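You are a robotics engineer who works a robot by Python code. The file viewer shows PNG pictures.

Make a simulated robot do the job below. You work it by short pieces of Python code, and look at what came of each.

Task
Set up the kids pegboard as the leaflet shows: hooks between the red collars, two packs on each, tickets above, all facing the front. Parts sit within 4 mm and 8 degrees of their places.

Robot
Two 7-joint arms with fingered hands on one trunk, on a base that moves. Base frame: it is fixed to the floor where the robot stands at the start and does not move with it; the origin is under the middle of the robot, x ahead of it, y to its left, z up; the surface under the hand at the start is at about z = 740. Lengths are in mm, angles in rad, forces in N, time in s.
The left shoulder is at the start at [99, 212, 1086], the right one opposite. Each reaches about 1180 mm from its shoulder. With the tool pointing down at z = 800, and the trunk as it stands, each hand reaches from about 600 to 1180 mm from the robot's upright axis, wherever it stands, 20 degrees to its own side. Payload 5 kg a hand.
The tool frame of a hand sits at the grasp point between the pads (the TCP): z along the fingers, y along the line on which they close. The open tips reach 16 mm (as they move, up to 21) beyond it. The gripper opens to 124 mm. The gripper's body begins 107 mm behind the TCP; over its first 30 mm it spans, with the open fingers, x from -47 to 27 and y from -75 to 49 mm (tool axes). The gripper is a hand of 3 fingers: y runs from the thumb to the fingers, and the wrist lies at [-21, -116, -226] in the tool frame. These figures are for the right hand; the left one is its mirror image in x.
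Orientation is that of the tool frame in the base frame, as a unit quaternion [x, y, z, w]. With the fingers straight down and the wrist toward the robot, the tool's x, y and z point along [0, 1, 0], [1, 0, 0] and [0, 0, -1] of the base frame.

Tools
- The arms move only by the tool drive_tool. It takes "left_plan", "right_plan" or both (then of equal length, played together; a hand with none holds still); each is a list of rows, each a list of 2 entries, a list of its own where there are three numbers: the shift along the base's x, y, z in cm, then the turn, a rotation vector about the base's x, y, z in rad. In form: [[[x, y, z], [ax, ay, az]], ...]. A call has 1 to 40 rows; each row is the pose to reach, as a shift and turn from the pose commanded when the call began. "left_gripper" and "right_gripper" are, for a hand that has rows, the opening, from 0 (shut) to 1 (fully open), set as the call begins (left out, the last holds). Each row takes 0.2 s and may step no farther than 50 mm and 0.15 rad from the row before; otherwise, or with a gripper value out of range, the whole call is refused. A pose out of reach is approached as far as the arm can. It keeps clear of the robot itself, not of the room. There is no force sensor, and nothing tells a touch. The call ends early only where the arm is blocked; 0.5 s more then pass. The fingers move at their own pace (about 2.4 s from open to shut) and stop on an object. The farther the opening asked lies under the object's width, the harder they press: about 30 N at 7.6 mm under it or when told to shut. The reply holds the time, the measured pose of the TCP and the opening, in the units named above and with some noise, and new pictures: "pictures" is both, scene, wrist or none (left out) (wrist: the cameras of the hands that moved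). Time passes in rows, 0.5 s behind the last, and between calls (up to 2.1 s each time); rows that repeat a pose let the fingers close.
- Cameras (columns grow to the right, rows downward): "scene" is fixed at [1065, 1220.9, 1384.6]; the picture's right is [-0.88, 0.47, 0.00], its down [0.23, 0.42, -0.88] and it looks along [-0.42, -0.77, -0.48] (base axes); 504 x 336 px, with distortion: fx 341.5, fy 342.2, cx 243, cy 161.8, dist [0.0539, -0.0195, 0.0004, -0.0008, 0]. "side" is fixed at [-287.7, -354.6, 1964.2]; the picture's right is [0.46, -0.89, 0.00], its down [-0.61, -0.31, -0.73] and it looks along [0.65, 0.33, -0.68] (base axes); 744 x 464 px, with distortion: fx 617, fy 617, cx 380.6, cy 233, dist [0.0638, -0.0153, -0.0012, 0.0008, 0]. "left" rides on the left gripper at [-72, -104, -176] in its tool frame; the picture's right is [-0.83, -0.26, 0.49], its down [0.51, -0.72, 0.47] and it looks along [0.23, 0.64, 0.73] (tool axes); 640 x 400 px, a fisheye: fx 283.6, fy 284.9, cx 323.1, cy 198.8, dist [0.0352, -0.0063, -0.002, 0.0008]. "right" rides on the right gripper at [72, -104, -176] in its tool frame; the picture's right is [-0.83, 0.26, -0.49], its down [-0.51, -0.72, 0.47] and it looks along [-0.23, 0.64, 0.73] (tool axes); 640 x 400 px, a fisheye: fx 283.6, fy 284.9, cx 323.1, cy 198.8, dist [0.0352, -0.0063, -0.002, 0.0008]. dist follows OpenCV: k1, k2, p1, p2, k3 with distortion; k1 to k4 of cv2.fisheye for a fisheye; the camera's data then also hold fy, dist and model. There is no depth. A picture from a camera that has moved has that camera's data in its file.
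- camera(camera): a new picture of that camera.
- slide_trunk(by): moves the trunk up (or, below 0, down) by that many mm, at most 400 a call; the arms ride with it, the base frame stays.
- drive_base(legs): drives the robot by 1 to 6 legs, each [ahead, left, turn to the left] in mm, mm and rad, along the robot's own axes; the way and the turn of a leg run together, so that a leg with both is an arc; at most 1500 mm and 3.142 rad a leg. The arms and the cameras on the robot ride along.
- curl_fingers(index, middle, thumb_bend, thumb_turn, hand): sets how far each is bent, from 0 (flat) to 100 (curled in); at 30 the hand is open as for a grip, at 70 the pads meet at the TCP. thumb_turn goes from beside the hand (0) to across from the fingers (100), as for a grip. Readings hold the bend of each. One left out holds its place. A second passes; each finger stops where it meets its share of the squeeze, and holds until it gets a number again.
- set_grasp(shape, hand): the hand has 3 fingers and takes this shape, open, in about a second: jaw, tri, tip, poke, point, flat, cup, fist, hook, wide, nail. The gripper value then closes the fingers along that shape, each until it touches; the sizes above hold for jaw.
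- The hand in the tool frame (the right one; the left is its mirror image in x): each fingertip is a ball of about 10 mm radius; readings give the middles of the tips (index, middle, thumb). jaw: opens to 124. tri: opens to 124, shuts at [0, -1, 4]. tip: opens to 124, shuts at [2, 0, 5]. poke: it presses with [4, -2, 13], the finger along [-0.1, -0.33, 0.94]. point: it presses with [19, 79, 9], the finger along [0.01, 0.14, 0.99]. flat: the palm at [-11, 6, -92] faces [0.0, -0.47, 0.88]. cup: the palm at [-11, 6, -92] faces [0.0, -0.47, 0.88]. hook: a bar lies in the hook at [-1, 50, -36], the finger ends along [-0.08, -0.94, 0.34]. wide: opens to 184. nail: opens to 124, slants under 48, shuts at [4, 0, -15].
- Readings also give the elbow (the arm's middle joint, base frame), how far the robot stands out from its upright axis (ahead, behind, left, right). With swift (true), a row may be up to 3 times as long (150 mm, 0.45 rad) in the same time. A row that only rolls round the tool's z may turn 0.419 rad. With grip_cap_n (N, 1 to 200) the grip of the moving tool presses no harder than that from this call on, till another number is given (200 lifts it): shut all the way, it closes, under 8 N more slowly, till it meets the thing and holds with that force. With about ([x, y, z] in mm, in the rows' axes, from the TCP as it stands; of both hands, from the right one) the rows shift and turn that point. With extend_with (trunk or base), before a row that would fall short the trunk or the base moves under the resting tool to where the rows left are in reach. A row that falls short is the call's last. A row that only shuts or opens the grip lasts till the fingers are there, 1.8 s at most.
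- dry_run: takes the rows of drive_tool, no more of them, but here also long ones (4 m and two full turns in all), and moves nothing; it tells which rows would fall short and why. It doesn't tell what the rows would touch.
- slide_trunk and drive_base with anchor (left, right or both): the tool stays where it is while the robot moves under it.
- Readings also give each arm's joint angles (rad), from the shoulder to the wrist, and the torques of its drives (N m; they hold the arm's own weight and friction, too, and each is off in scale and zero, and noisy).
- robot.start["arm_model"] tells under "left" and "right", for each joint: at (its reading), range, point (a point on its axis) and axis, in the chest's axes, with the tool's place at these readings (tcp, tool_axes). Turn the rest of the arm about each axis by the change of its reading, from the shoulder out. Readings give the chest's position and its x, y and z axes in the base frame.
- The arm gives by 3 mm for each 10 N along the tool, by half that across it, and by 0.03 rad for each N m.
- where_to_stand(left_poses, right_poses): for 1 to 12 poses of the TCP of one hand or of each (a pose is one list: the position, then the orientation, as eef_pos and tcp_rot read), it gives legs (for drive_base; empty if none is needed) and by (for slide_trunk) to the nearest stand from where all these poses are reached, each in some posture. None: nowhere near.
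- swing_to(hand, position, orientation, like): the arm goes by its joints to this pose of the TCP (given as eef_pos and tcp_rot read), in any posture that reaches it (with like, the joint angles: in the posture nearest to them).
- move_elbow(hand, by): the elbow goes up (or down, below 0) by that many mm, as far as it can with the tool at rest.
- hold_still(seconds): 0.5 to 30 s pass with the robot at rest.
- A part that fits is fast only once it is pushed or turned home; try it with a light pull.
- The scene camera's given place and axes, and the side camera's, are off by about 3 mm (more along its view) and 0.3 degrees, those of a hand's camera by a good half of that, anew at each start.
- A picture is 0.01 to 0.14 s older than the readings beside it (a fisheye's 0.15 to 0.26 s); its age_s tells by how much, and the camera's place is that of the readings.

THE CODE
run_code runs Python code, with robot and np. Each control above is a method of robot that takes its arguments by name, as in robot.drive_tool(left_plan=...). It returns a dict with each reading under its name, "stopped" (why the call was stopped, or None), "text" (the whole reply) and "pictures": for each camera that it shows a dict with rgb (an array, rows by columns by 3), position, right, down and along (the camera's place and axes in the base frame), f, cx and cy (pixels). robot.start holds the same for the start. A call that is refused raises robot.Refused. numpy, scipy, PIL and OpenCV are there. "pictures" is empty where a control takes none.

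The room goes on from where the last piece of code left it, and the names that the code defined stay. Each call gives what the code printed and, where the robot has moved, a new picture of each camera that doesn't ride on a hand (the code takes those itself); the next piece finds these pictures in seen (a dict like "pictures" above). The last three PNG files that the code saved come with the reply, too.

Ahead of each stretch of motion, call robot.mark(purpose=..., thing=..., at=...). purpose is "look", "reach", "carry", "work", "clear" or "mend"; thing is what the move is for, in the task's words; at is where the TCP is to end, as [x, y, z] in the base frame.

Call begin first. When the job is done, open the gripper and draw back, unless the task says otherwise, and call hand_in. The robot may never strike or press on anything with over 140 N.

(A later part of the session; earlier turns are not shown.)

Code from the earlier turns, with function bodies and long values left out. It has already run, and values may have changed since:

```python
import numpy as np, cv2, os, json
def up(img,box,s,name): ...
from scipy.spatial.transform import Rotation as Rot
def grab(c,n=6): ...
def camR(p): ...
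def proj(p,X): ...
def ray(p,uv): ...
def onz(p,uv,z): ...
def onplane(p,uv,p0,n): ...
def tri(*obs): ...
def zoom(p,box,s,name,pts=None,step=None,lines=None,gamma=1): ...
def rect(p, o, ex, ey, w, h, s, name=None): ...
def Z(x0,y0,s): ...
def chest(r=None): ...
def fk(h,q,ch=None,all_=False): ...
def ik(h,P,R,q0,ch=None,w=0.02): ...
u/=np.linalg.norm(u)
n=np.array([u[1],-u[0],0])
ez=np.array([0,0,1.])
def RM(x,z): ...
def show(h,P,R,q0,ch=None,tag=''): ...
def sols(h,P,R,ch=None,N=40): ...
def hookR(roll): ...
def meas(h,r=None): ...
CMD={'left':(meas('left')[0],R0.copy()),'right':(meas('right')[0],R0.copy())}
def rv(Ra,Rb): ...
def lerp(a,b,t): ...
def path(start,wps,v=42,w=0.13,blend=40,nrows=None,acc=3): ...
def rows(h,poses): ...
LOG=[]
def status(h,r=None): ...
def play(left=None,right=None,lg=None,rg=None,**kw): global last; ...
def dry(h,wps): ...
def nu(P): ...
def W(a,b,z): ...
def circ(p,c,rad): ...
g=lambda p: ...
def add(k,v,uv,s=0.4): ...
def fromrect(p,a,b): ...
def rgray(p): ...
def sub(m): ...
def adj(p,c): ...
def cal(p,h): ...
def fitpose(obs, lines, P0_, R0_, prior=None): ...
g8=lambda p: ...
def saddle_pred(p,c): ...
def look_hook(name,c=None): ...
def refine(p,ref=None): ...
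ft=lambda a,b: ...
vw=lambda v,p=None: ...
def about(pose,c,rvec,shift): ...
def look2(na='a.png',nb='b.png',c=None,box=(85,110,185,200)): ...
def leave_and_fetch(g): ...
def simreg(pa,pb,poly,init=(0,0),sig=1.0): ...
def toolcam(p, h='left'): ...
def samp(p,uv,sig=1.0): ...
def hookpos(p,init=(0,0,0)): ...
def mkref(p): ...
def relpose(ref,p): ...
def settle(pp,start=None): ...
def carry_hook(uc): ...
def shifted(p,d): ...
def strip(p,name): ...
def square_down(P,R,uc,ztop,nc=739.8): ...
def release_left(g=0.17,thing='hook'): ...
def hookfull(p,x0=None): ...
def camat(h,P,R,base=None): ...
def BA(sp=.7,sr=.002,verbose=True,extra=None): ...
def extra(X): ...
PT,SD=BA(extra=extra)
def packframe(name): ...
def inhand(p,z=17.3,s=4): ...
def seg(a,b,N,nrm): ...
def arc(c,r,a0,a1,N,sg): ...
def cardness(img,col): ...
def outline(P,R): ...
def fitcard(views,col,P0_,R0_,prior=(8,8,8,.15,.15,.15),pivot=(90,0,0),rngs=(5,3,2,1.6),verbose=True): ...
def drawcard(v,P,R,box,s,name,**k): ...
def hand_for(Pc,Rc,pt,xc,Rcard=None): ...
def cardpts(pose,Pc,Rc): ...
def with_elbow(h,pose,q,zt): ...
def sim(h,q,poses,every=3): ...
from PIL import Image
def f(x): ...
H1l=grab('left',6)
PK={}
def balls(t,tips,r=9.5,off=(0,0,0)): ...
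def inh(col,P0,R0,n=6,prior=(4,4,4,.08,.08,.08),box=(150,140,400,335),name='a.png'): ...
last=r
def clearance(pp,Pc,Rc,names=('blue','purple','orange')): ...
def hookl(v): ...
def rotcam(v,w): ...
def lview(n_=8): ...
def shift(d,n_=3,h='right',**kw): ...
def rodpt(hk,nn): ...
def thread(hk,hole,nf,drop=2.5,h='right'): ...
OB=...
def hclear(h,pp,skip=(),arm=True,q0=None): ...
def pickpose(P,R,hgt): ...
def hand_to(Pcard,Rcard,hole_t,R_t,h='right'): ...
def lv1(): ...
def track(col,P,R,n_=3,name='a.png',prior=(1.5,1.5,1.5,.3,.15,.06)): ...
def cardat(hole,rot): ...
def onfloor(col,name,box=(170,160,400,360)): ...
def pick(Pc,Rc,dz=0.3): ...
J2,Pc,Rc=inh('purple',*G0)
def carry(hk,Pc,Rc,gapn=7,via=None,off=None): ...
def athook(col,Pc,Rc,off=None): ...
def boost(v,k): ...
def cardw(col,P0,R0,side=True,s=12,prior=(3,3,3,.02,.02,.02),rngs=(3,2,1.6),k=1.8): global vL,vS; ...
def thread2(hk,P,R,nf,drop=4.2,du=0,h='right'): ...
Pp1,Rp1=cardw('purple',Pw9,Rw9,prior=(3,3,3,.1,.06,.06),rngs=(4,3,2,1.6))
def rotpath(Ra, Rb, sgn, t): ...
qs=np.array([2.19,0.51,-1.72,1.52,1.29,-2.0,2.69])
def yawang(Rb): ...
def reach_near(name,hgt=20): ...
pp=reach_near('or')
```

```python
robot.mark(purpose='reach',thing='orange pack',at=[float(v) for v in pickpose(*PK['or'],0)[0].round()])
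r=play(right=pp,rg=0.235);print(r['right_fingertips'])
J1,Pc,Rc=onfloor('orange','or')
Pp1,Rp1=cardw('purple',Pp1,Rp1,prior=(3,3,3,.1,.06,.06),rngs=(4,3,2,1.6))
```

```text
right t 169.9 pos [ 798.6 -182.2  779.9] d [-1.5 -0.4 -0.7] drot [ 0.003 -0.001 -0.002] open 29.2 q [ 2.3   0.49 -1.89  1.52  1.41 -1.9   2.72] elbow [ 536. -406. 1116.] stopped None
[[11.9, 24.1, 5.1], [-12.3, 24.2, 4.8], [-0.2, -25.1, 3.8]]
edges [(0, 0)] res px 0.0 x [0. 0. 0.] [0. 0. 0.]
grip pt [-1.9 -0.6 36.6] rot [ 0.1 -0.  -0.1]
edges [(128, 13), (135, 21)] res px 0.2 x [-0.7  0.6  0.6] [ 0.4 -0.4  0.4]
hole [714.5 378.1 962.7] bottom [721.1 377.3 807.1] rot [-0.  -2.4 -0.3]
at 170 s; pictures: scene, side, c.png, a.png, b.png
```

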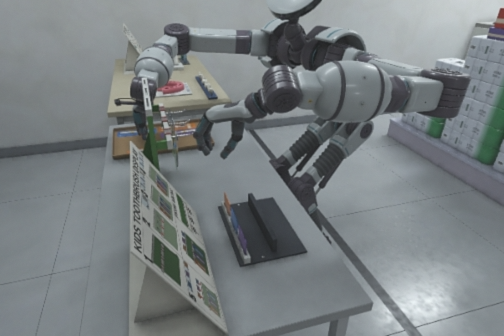

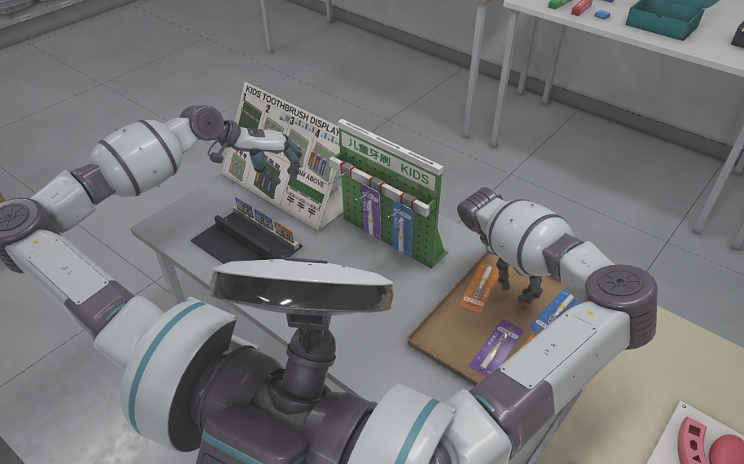

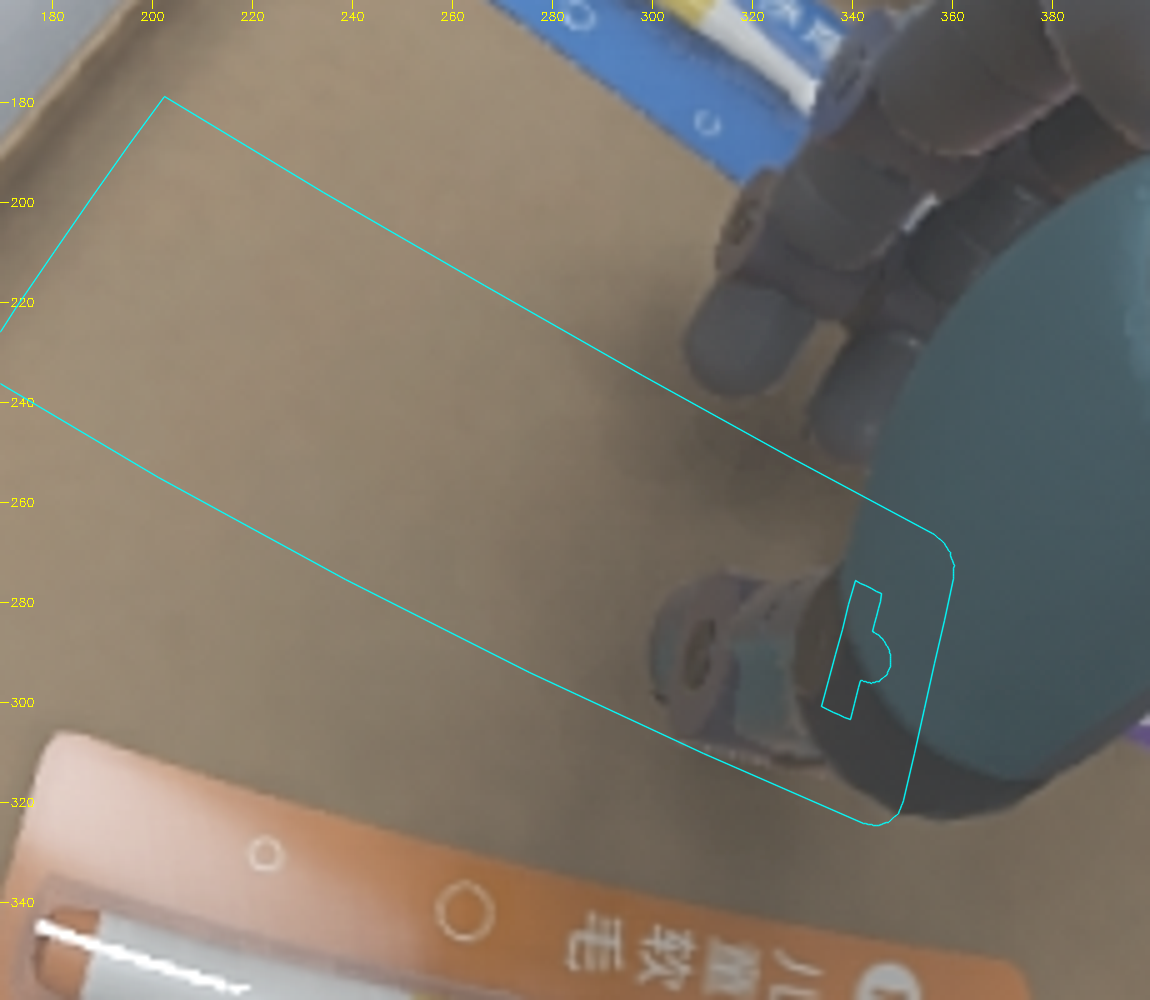

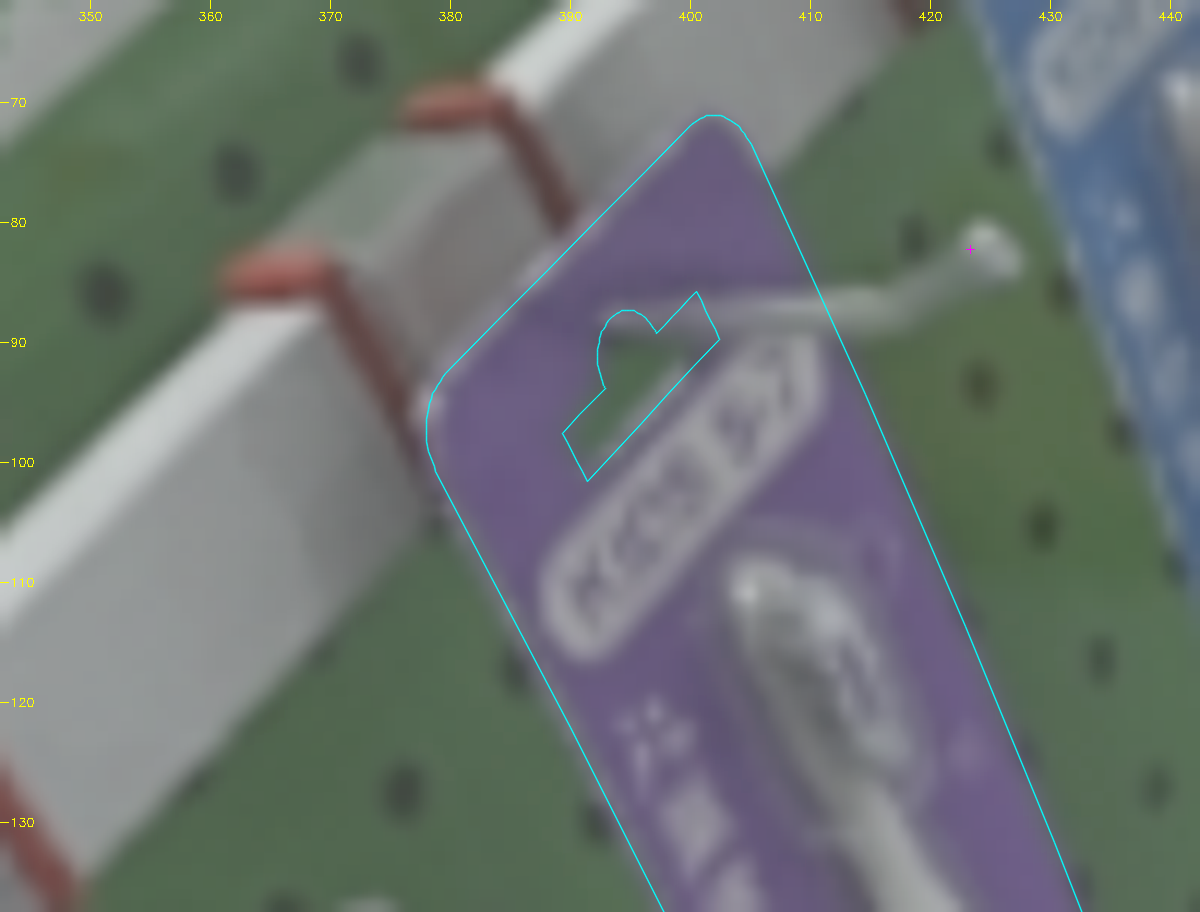

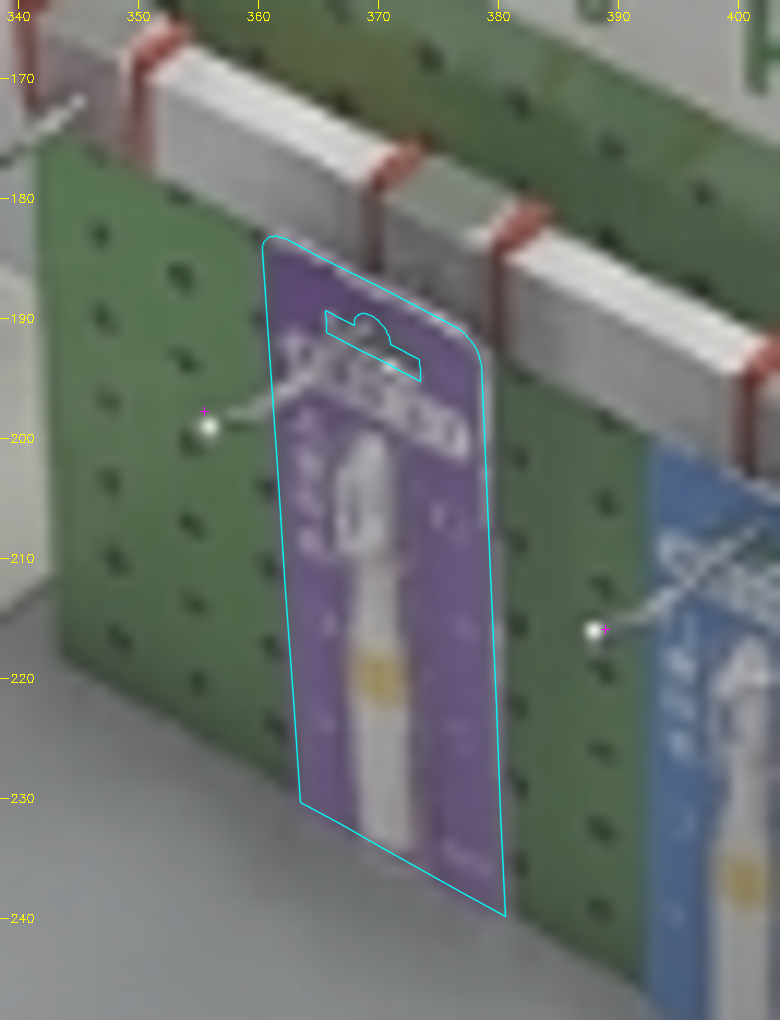

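```python
Image.fromarray(J1['rgb']).resize((1280,800),Image.BICUBIC).save('a.png')
ims=[cv2.resize(v['rgb'][40:130,425:600],None,fx=7,fy=7,interpolation=cv2.INTER_CUBIC) for v in (H1l,vL)]
Image.fromarray(np.vstack(ims)).save('b.png')
zoom(vS,(400,180,620,410),5,'c.png')
print(LOG[-1]['text'])
```

```text
time: 169.9
left_eef_pos: [732.2, 448.7, 965.9]
left_tcp_rot: [0.906, 0.402, 0.053, 0.12]
left_opening: 22.0
left_shape: jaw
left_bend: [62.0, 62.0, 64.0, 100.0]
left_fingertips: [[-7.1, 22.1, 6.0], [15.7, 21.8, 4.9], [0.3, -23.2, 4.6]]
left_joint angles: [2.48, 1.445, -1.737, 1.763, 2.066, -0.857, -0.565]
left_joint torques: [24.95, -7.66, 21.96, 1.94, 0.78, 1.54, 0.17]
left_elbow: [192.7, 681.9, 1104.6]
right_eef_pos: [798.6, -182.2, 779.9]
right_tcp_rot: [0.997, -0.073, 0.0, 0.001]
right_opening: 29.2
right_shape: tri
right_bend: [60.0, 61.0, 61.0, 100.0]
right_fingertips: [[11.9, 24.1, 5.1], [-12.3, 24.2, 4.8], [-0.2, -25.1, 3.8]]
right_joint angles: [2.3, 0.489, -1.887, 1.525, 1.412, -1.902, 2.716]
right_joint torques: [31.85, -1.62, 14.26, -1.27, 0.24, -1.46, 0.01]
right_elbow: [535.7, -406.2, 1115.6]
right joints allow a turn about the tool's z of: [0.349, -5.411]
trunk travel left (down, up): [-275.0, 288.0]
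robot x, y, heading: [-2.4, -1.5, -0.002]
stands out: [907.0, 297.0, 755.0, 497.0]
chest position: [82.9, -1.5, 1097.7]
chest axes: [[0.8067, 0.0, -0.591], [0.0, 1.0, 0.0001], [0.591, -0.0001, 0.8067]]
at 170 s; pictures: a.png, b.png, c.png
```

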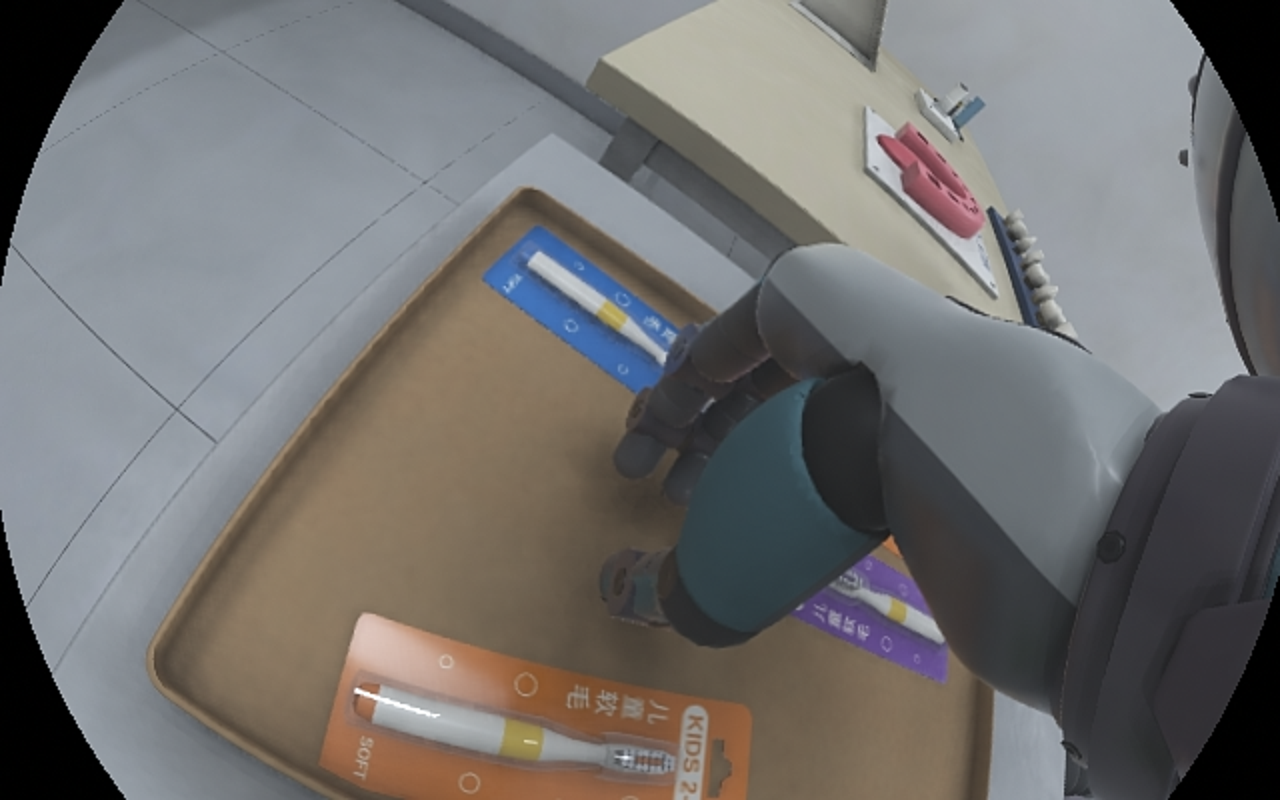

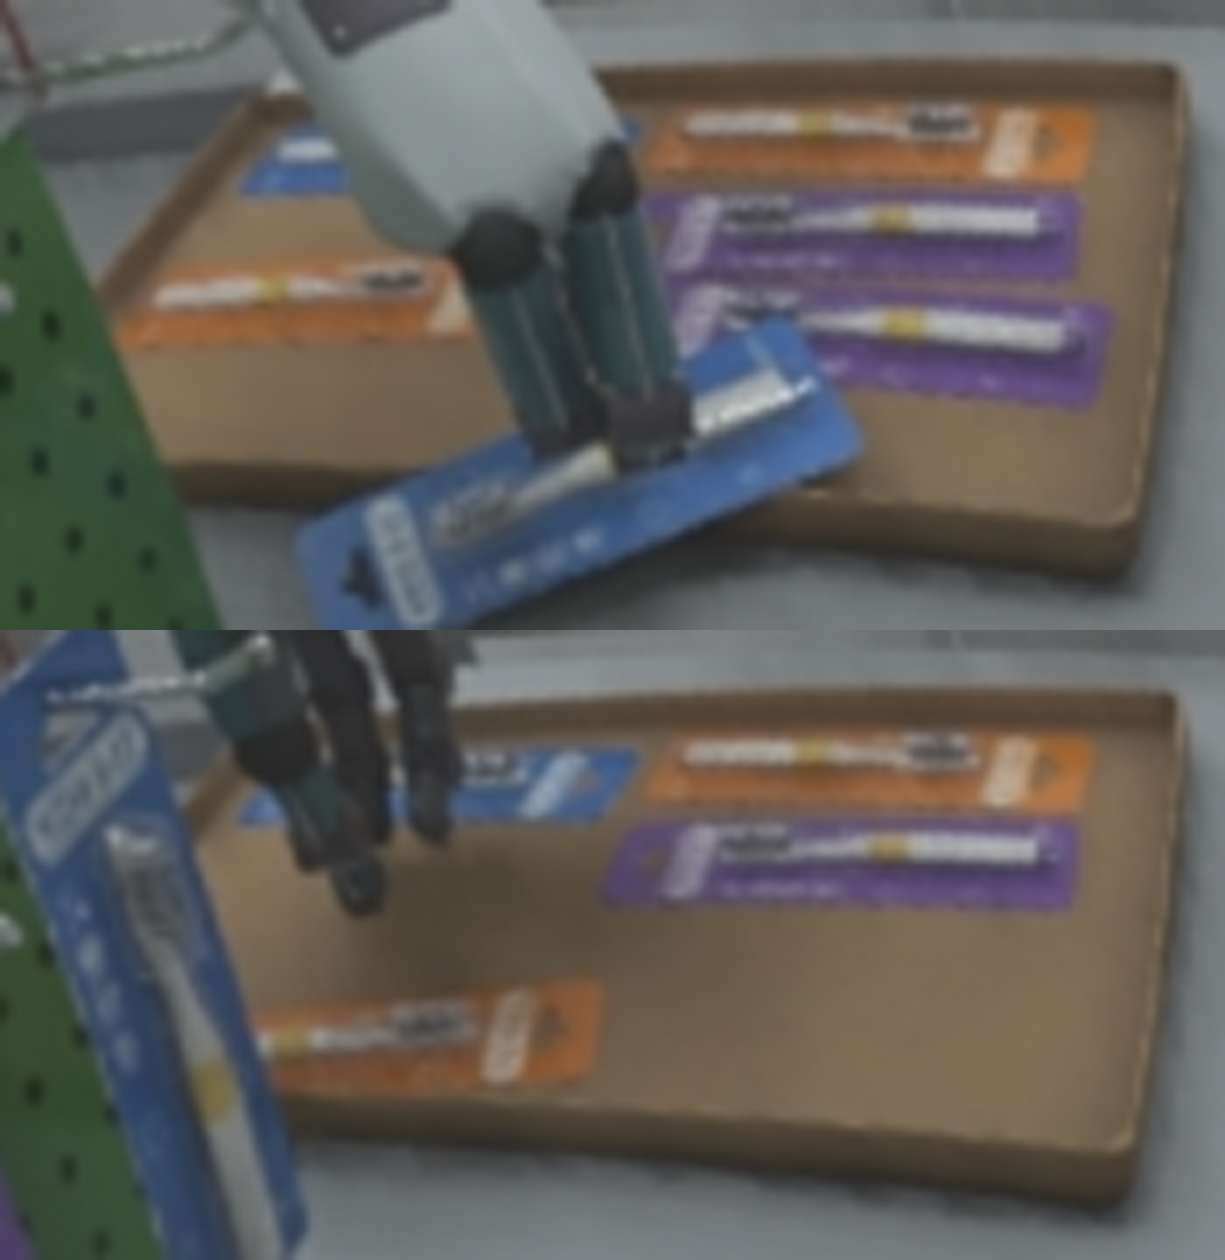

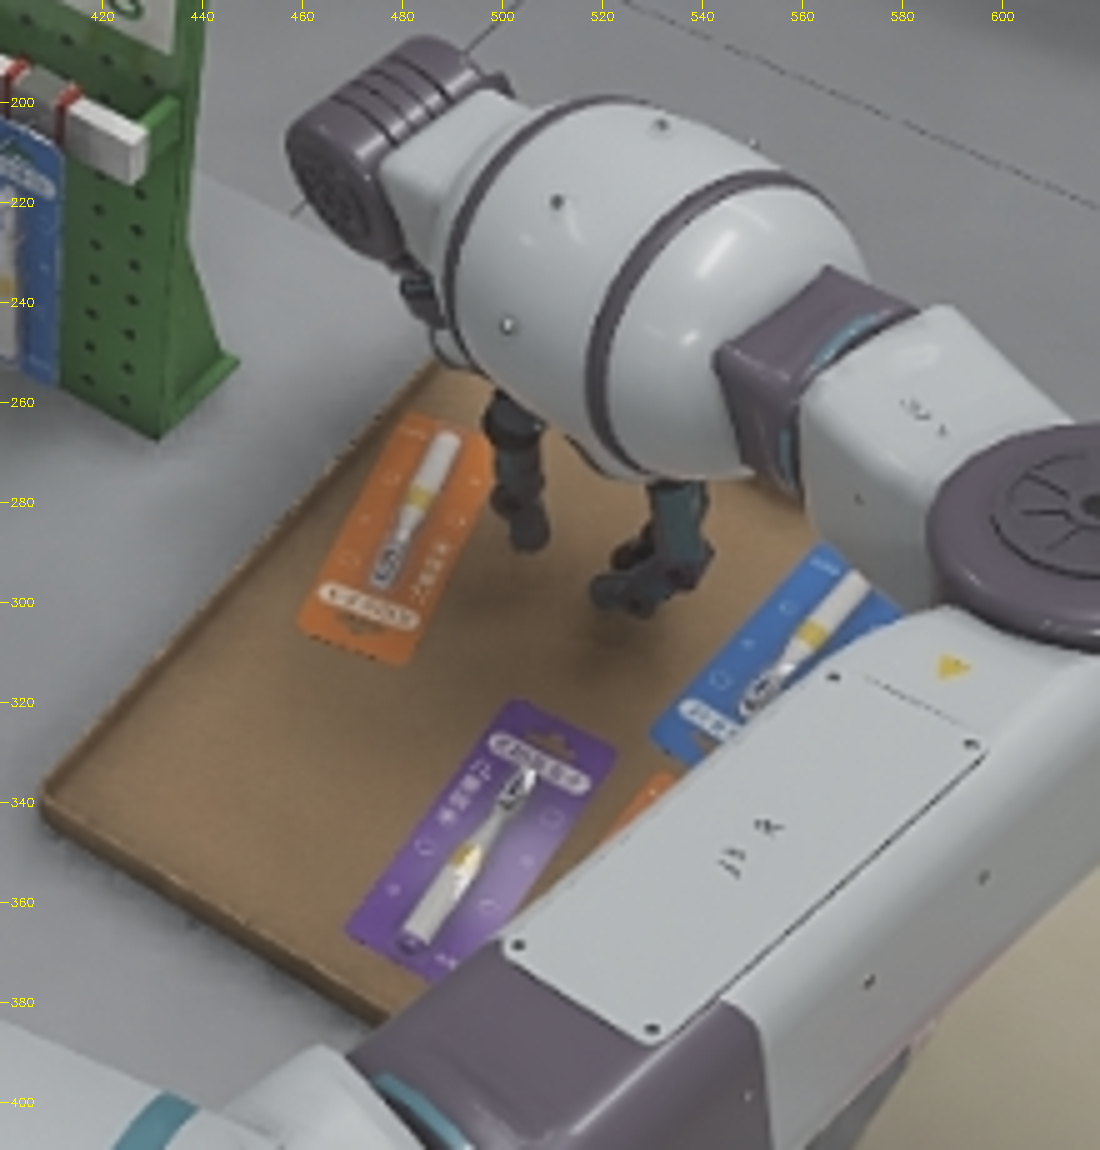

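```python
vj=cal(J1,'right')
a=onz(vj,np.array([360,384]),744.);b=onz(vj,np.array([262,369]),750.);print(nu(a),nu(b))
x=(b-a)*[1,1,0];x/=np.linalg.norm(x)
P,R=fitcard([vj,boost(vS,1.3),boost(vL,1.3)],'orange',a-x*17,RM(x,-ez),prior=(8,8,1,.01,.01,.15),rngs=(6,4,3,2,1.6));print(nu(P),nu(P+R[:,0]*172),np.degrees(np.arctan2(R[:,0]@u,R[:,0]@n)))
PK['or']=(P,R)
print([(k,nu(PT[k])) for k in ('rail top FR','rail top BR','top FR','base FR')])
L=[];L2=[]
for nm in ('or','or2','blue2','pur2'):
    L+=[proj(vS,l) for l in outline(*PK[nm])];L2+=[proj(vL,l) for l in outline(*PK[nm])]
zoom(vS,(440,250,600,400),7,'a.png',lines=L);zoom(vL,(440,45,600,125),8,'b.png',lines=L2)
qs=np.array(last['right_joint angles']);P,R=PK['or2']
for dy in (0,3,5,7):
    pose=pickpose(P,R,0);pose=(pose[0],Rot.from_rotvec(ez*np.radians(dy)).as_matrix()@pose[1])
    for zt in (1110,1160):
        q=with_elbow('right',pose,qs,zt);p_,r_,J=fk('right',q,all_=True)
        print(dy,zt,q.round(2),J[3].round(),round(np.linalg.norm(p_-pose[0]),1),round(np.linalg.norm(rv(r_,pose[1])),3))
```

```text
[730.3  58.9 744. ] [818.7  79.  750. ]
edges [(95, 27), (146, 21), (84, 17)] res px 0.39 x [ 2.6 -0.5 -0.9] [-0.  -0.1 -0.5]
[716.3  55.3 745. ] [883.6  95.1 744.7] 13.388448945095357
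[('rail top FR', array([734.5, 216. , 982.8])), ('rail top BR', array([747.6, 216.1, 982.8])), ('top FR', array([ 775.8,  215.4, 1077. ])), ('base FR', array([777.3, 215.8, 739.7]))]
0 1110 [ 2.21  0.86 -1.81  2.12  1.38 -2.01  3.  ] [ 437. -554. 1080.] 2.9 0.031
0 1160 [ 2.3   0.84 -1.92  2.12  1.43 -1.94  3.  ] [ 442. -548. 1108.] 3.6 0.04
3 1110 [ 2.27  0.85 -1.89  2.14  1.38 -1.97  3.  ] [ 441. -549. 1098.] 0.6 0.007
3 1160 [ 2.4   0.82 -2.04  2.14  1.43 -1.87  3.  ] [ 447. -540. 1137.] 1.7 0.019
5 1110 [ 2.31  0.84 -1.94  2.15  1.38 -1.94  2.99] [ 443. -547. 1110.] 0.0 0.0
5 1160 [ 2.45  0.8  -2.1   2.15  1.43 -1.83  3.  ] [ 450. -534. 1154.] 0.4 0.005
7 1110 [ 2.31  0.84 -1.94  2.17  1.35 -1.93  2.96] [ 441. -549. 1110.] 0.0 0.0
7 1160 [ 2.46  0.79 -2.12  2.17  1.42 -1.81  2.98] [ 450. -532. 1160.] 0.0 0.0
at 170 s; pictures: a.png, b.png
```

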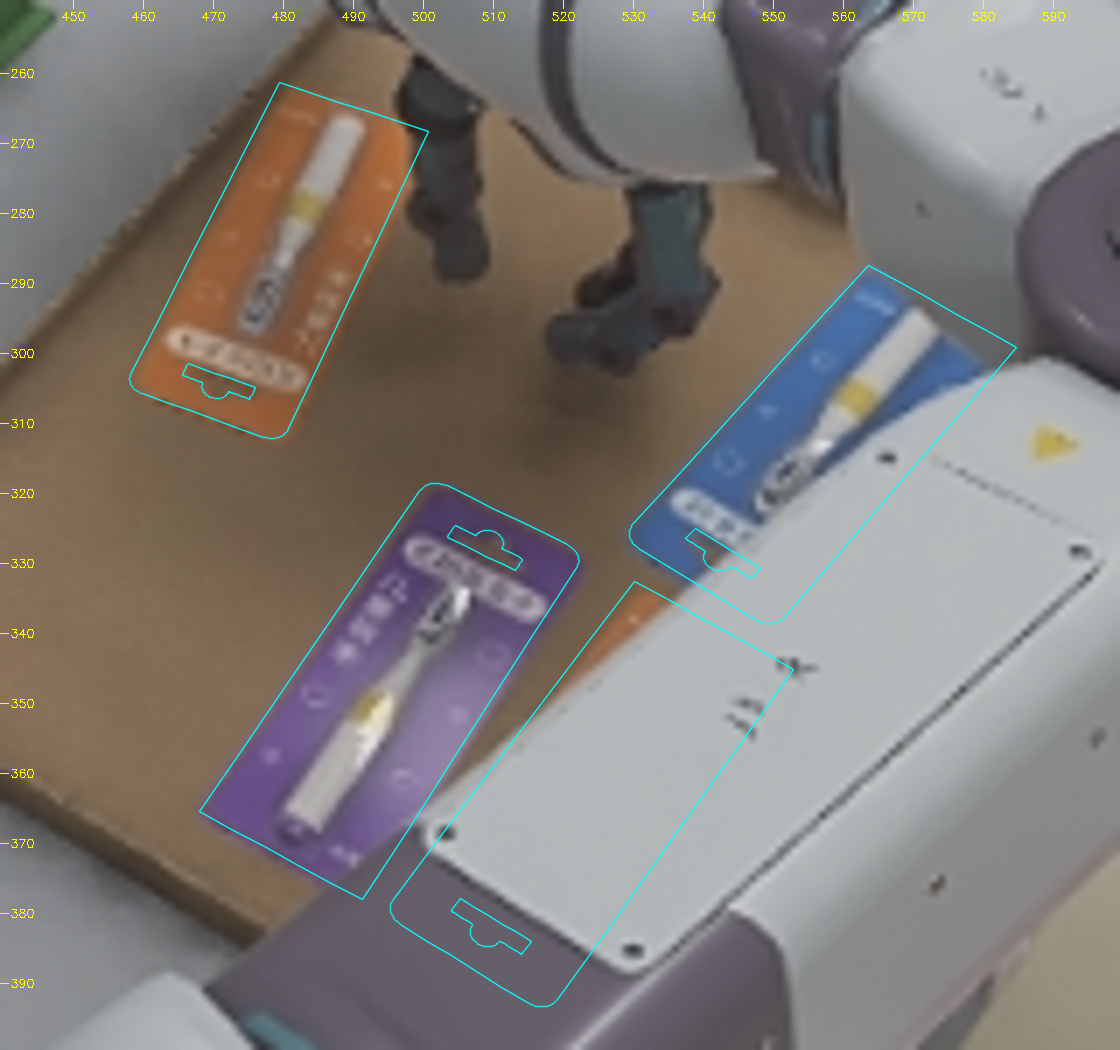

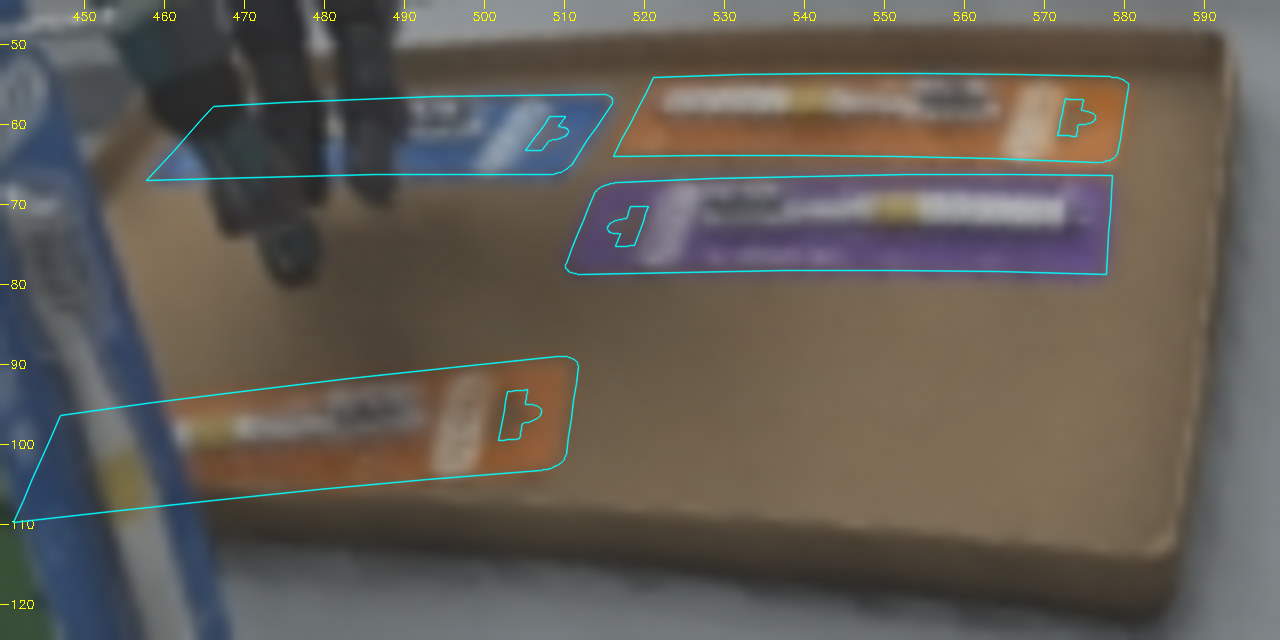

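```python
P,R=PK['or2']
for dy in (2,3.5,5,6.5):
    Rz=Rot.from_rotvec(ez*np.radians(dy)).as_matrix();pre=pickpose(P,R,20);pre=(pre[0],Rz@pre[1]);S=CMD['right']
    pp=settle(path(S,[((S[0]+pre[0])/2+ez*28,lerp(S,pre,.5)[1]),pre],v=42,blend=100))
    tx=robot.dry_run(right_plan=rows('right',pp+[(pre[0]-ez*19,pre[1])]))['text'];print(dy,len(pp),tx[:300])
```

```text
2 9 every row is in reach
right fingertips at the last pose, as now bent (base frame): [[600.0, -291.0, 756.0], [576.0, -287.0, 756.0], [596.0, -241.0, 757.0]]
3.5 9 every row is in reach
right fingertips at the last pose, as now bent (base frame): [[601.0, -291.0, 756.0], [577.0, -288.0, 756.0], [595.0, -241.0, 757.0]]
5 9 every row is in reach
right fingertips at the last pose, as now bent (base frame): [[602.0, -291.0, 756.0], [578.0, -288.0, 756.0], [595.0, -241.0, 757.0]]
6.5 9 every row is in reach
right fingertips at the last pose, as now bent (base frame): [[602.0, -291.0, 756.0], [578.0, -289.0, 756.0], [594.0, -241.0, 757.0]]
at 170 s; pictures: scene, side
```

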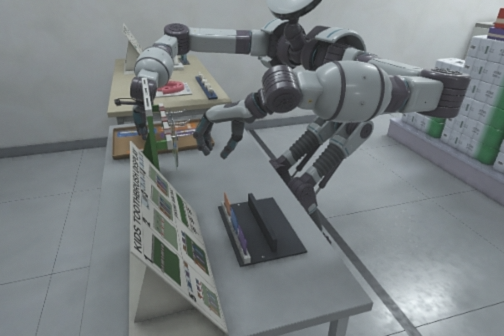

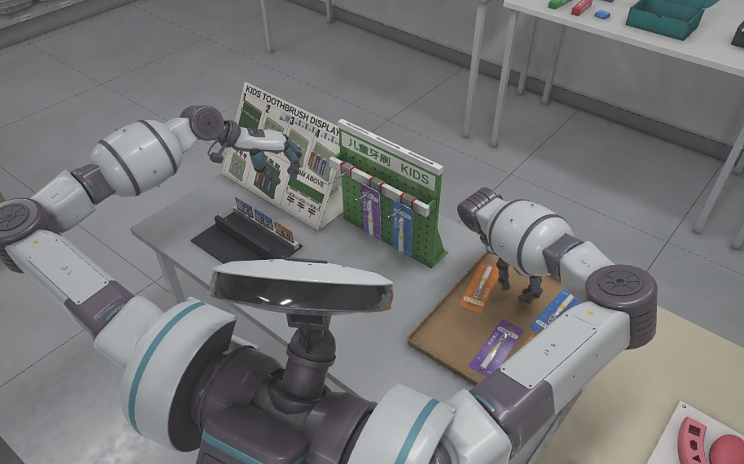

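```python
Rz=Rot.from_rotvec(ez*np.radians(4.5)).as_matrix();pre=pickpose(P,R,21);pre=(pre[0],Rz@pre[1]);S=CMD['right']
pp=settle(path(S,[((S[0]+pre[0])/2+ez*34,lerp(S,pre,.5)[1]),pre],v=42,blend=100))
robot.mark(purpose='reach',thing='orange pack',at=[float(v) for v in pickpose(P,R,0)[0].round()])
r=play(right=pp);print(r['right_fingertips'])
J1,Pc,Rc=onfloor('orange','or2')
```

```text
right t 171.9 pos [ 591.6 -266.9  781.7] d [-1.4 -2.2  0.1] drot [ 0.005 -0.001  0.002] open 29.2 q [ 2.54  0.79 -2.15  2.17  1.48 -1.8   3.  ] elbow [ 443. -531. 1184.] stopped None
[[11.9, 24.1, 5.1], [-12.3, 24.2, 4.8], [-0.2, -25.1, 3.8]]
edges [(86, 0)] res px 0.14 x [-1.  -3.1 -4.4] [ 1.3 -5.4  3.6]
grip pt [-2.8 -5.3 34. ] rot [ 1.5 -5.4  8.2]
at 172 s; pictures: scene, side, c.png
```

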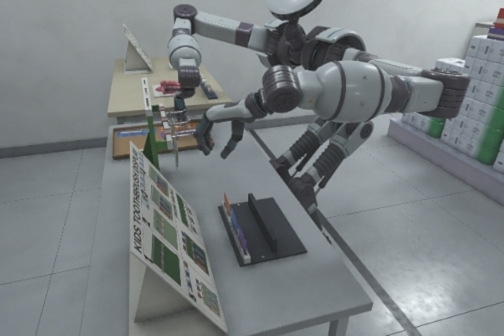

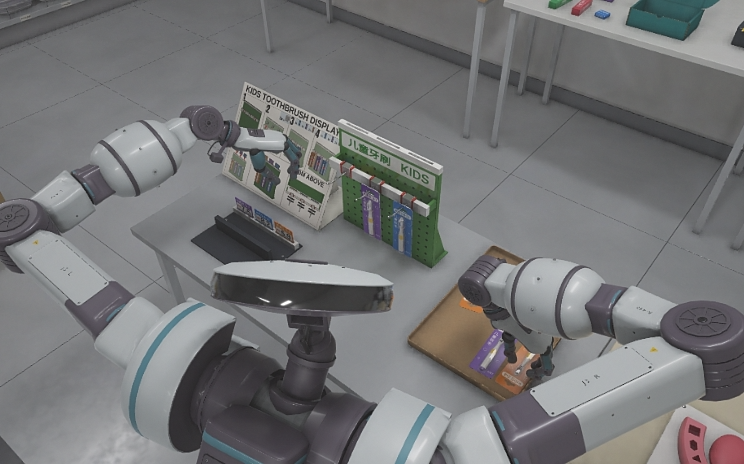

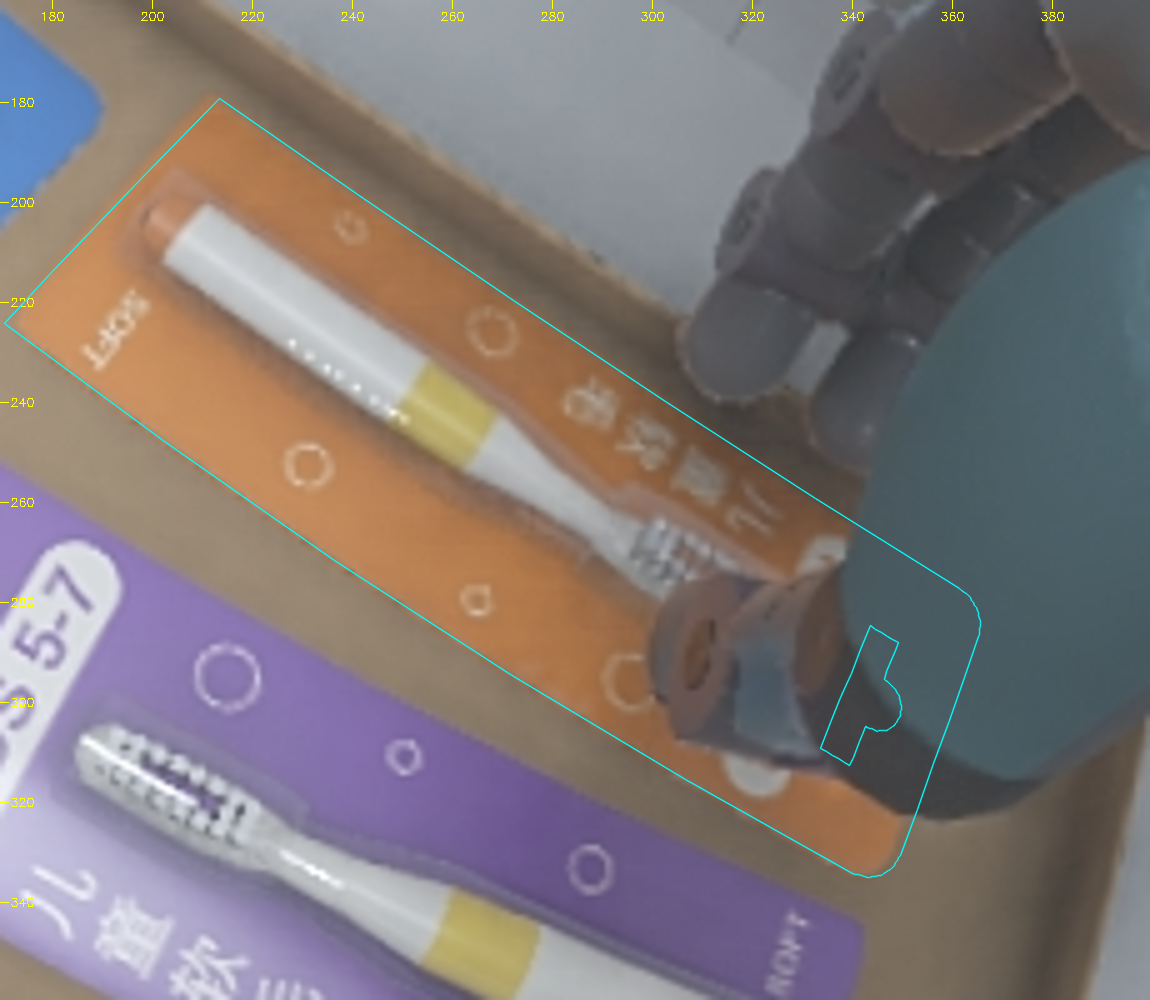

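```python
t=toolcam(J1,'right');Ph,Rh=meas('right')
up=Rh.T@ez;print(up,Ph[2])
zc=Ph[2]-745.0
ex=np.array([1.,0,0]);ex-=up*(ex@up);ey=np.cross(-up,ex)
def rview(t,o,ex,ey,name):
    im=np.ascontiguousarray(rect(t,o-ex*80+ey*50,ex,-ey,210,100,6))
    for x in range(-80,130,10): cv2.line(im,((x+80)*6,0),((x+80)*6,10),(255,255,0),1);cv2.putText(im,str(x),((x+80)*6-8,24),0,.4,(255,255,0),1)
    for y in range(-40,50,10): cv2.line(im,(0,(50-y)*6),(10,(50-y)*6),(255,255,0),1);cv2.putText(im,str(y),(12,(50-y)*6+4),0,.4,(255,255,0),1)
    return im
i1=rview(t,-up*zc,ex,ey,None)
i2=rview(toolcam(J2,'right'),np.array([0,0,17.5]),np.array([1.,0,0]),np.array([0,1.,0]),None)
Image.fromarray(np.vstack([i1,i2])).save('a.png')
```

```text
[ 0.  0. -1.] 781.7
at 172 s; pictures: a.png
```

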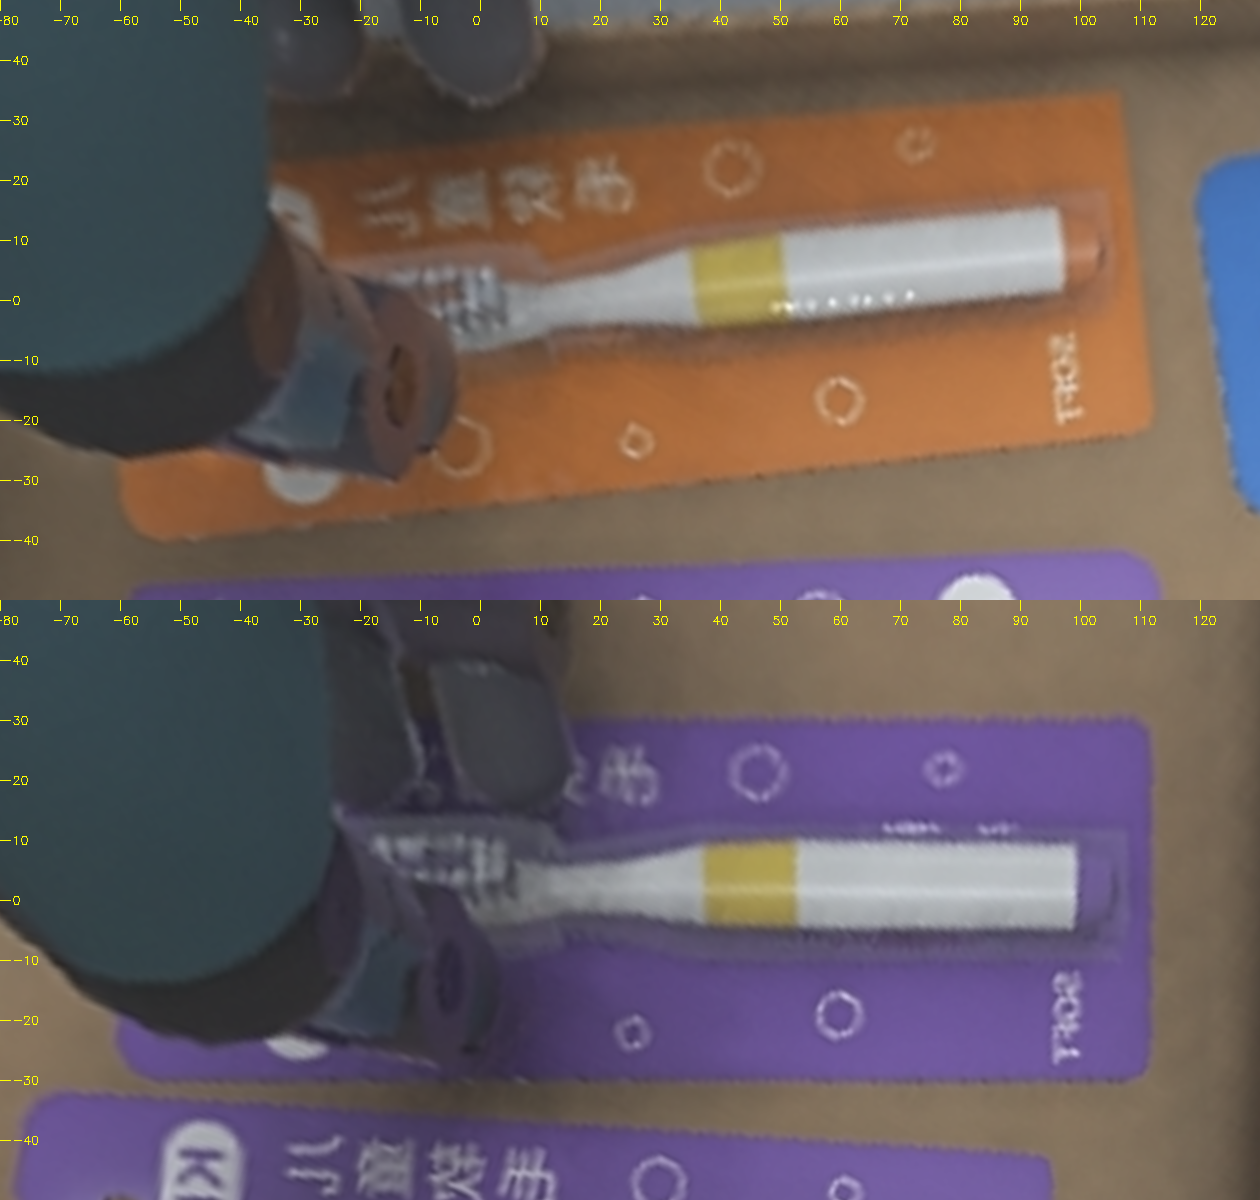

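```python
i1=rview(t,-up*(Ph[2]-761.5),ex,ey,None)
Image.fromarray((255*(i1/255.)**.7).astype(np.uint8)).save('a.png')
Image.fromarray(J1['rgb']).resize((1280,800),Image.BICUBIC).save('b.png')
sd=grab('side',8);zoom(sd,(480,310,580,410),10,'c.png',gamma=.7)
```

```text
at 172 s; pictures: a.png, b.png, c.png
```

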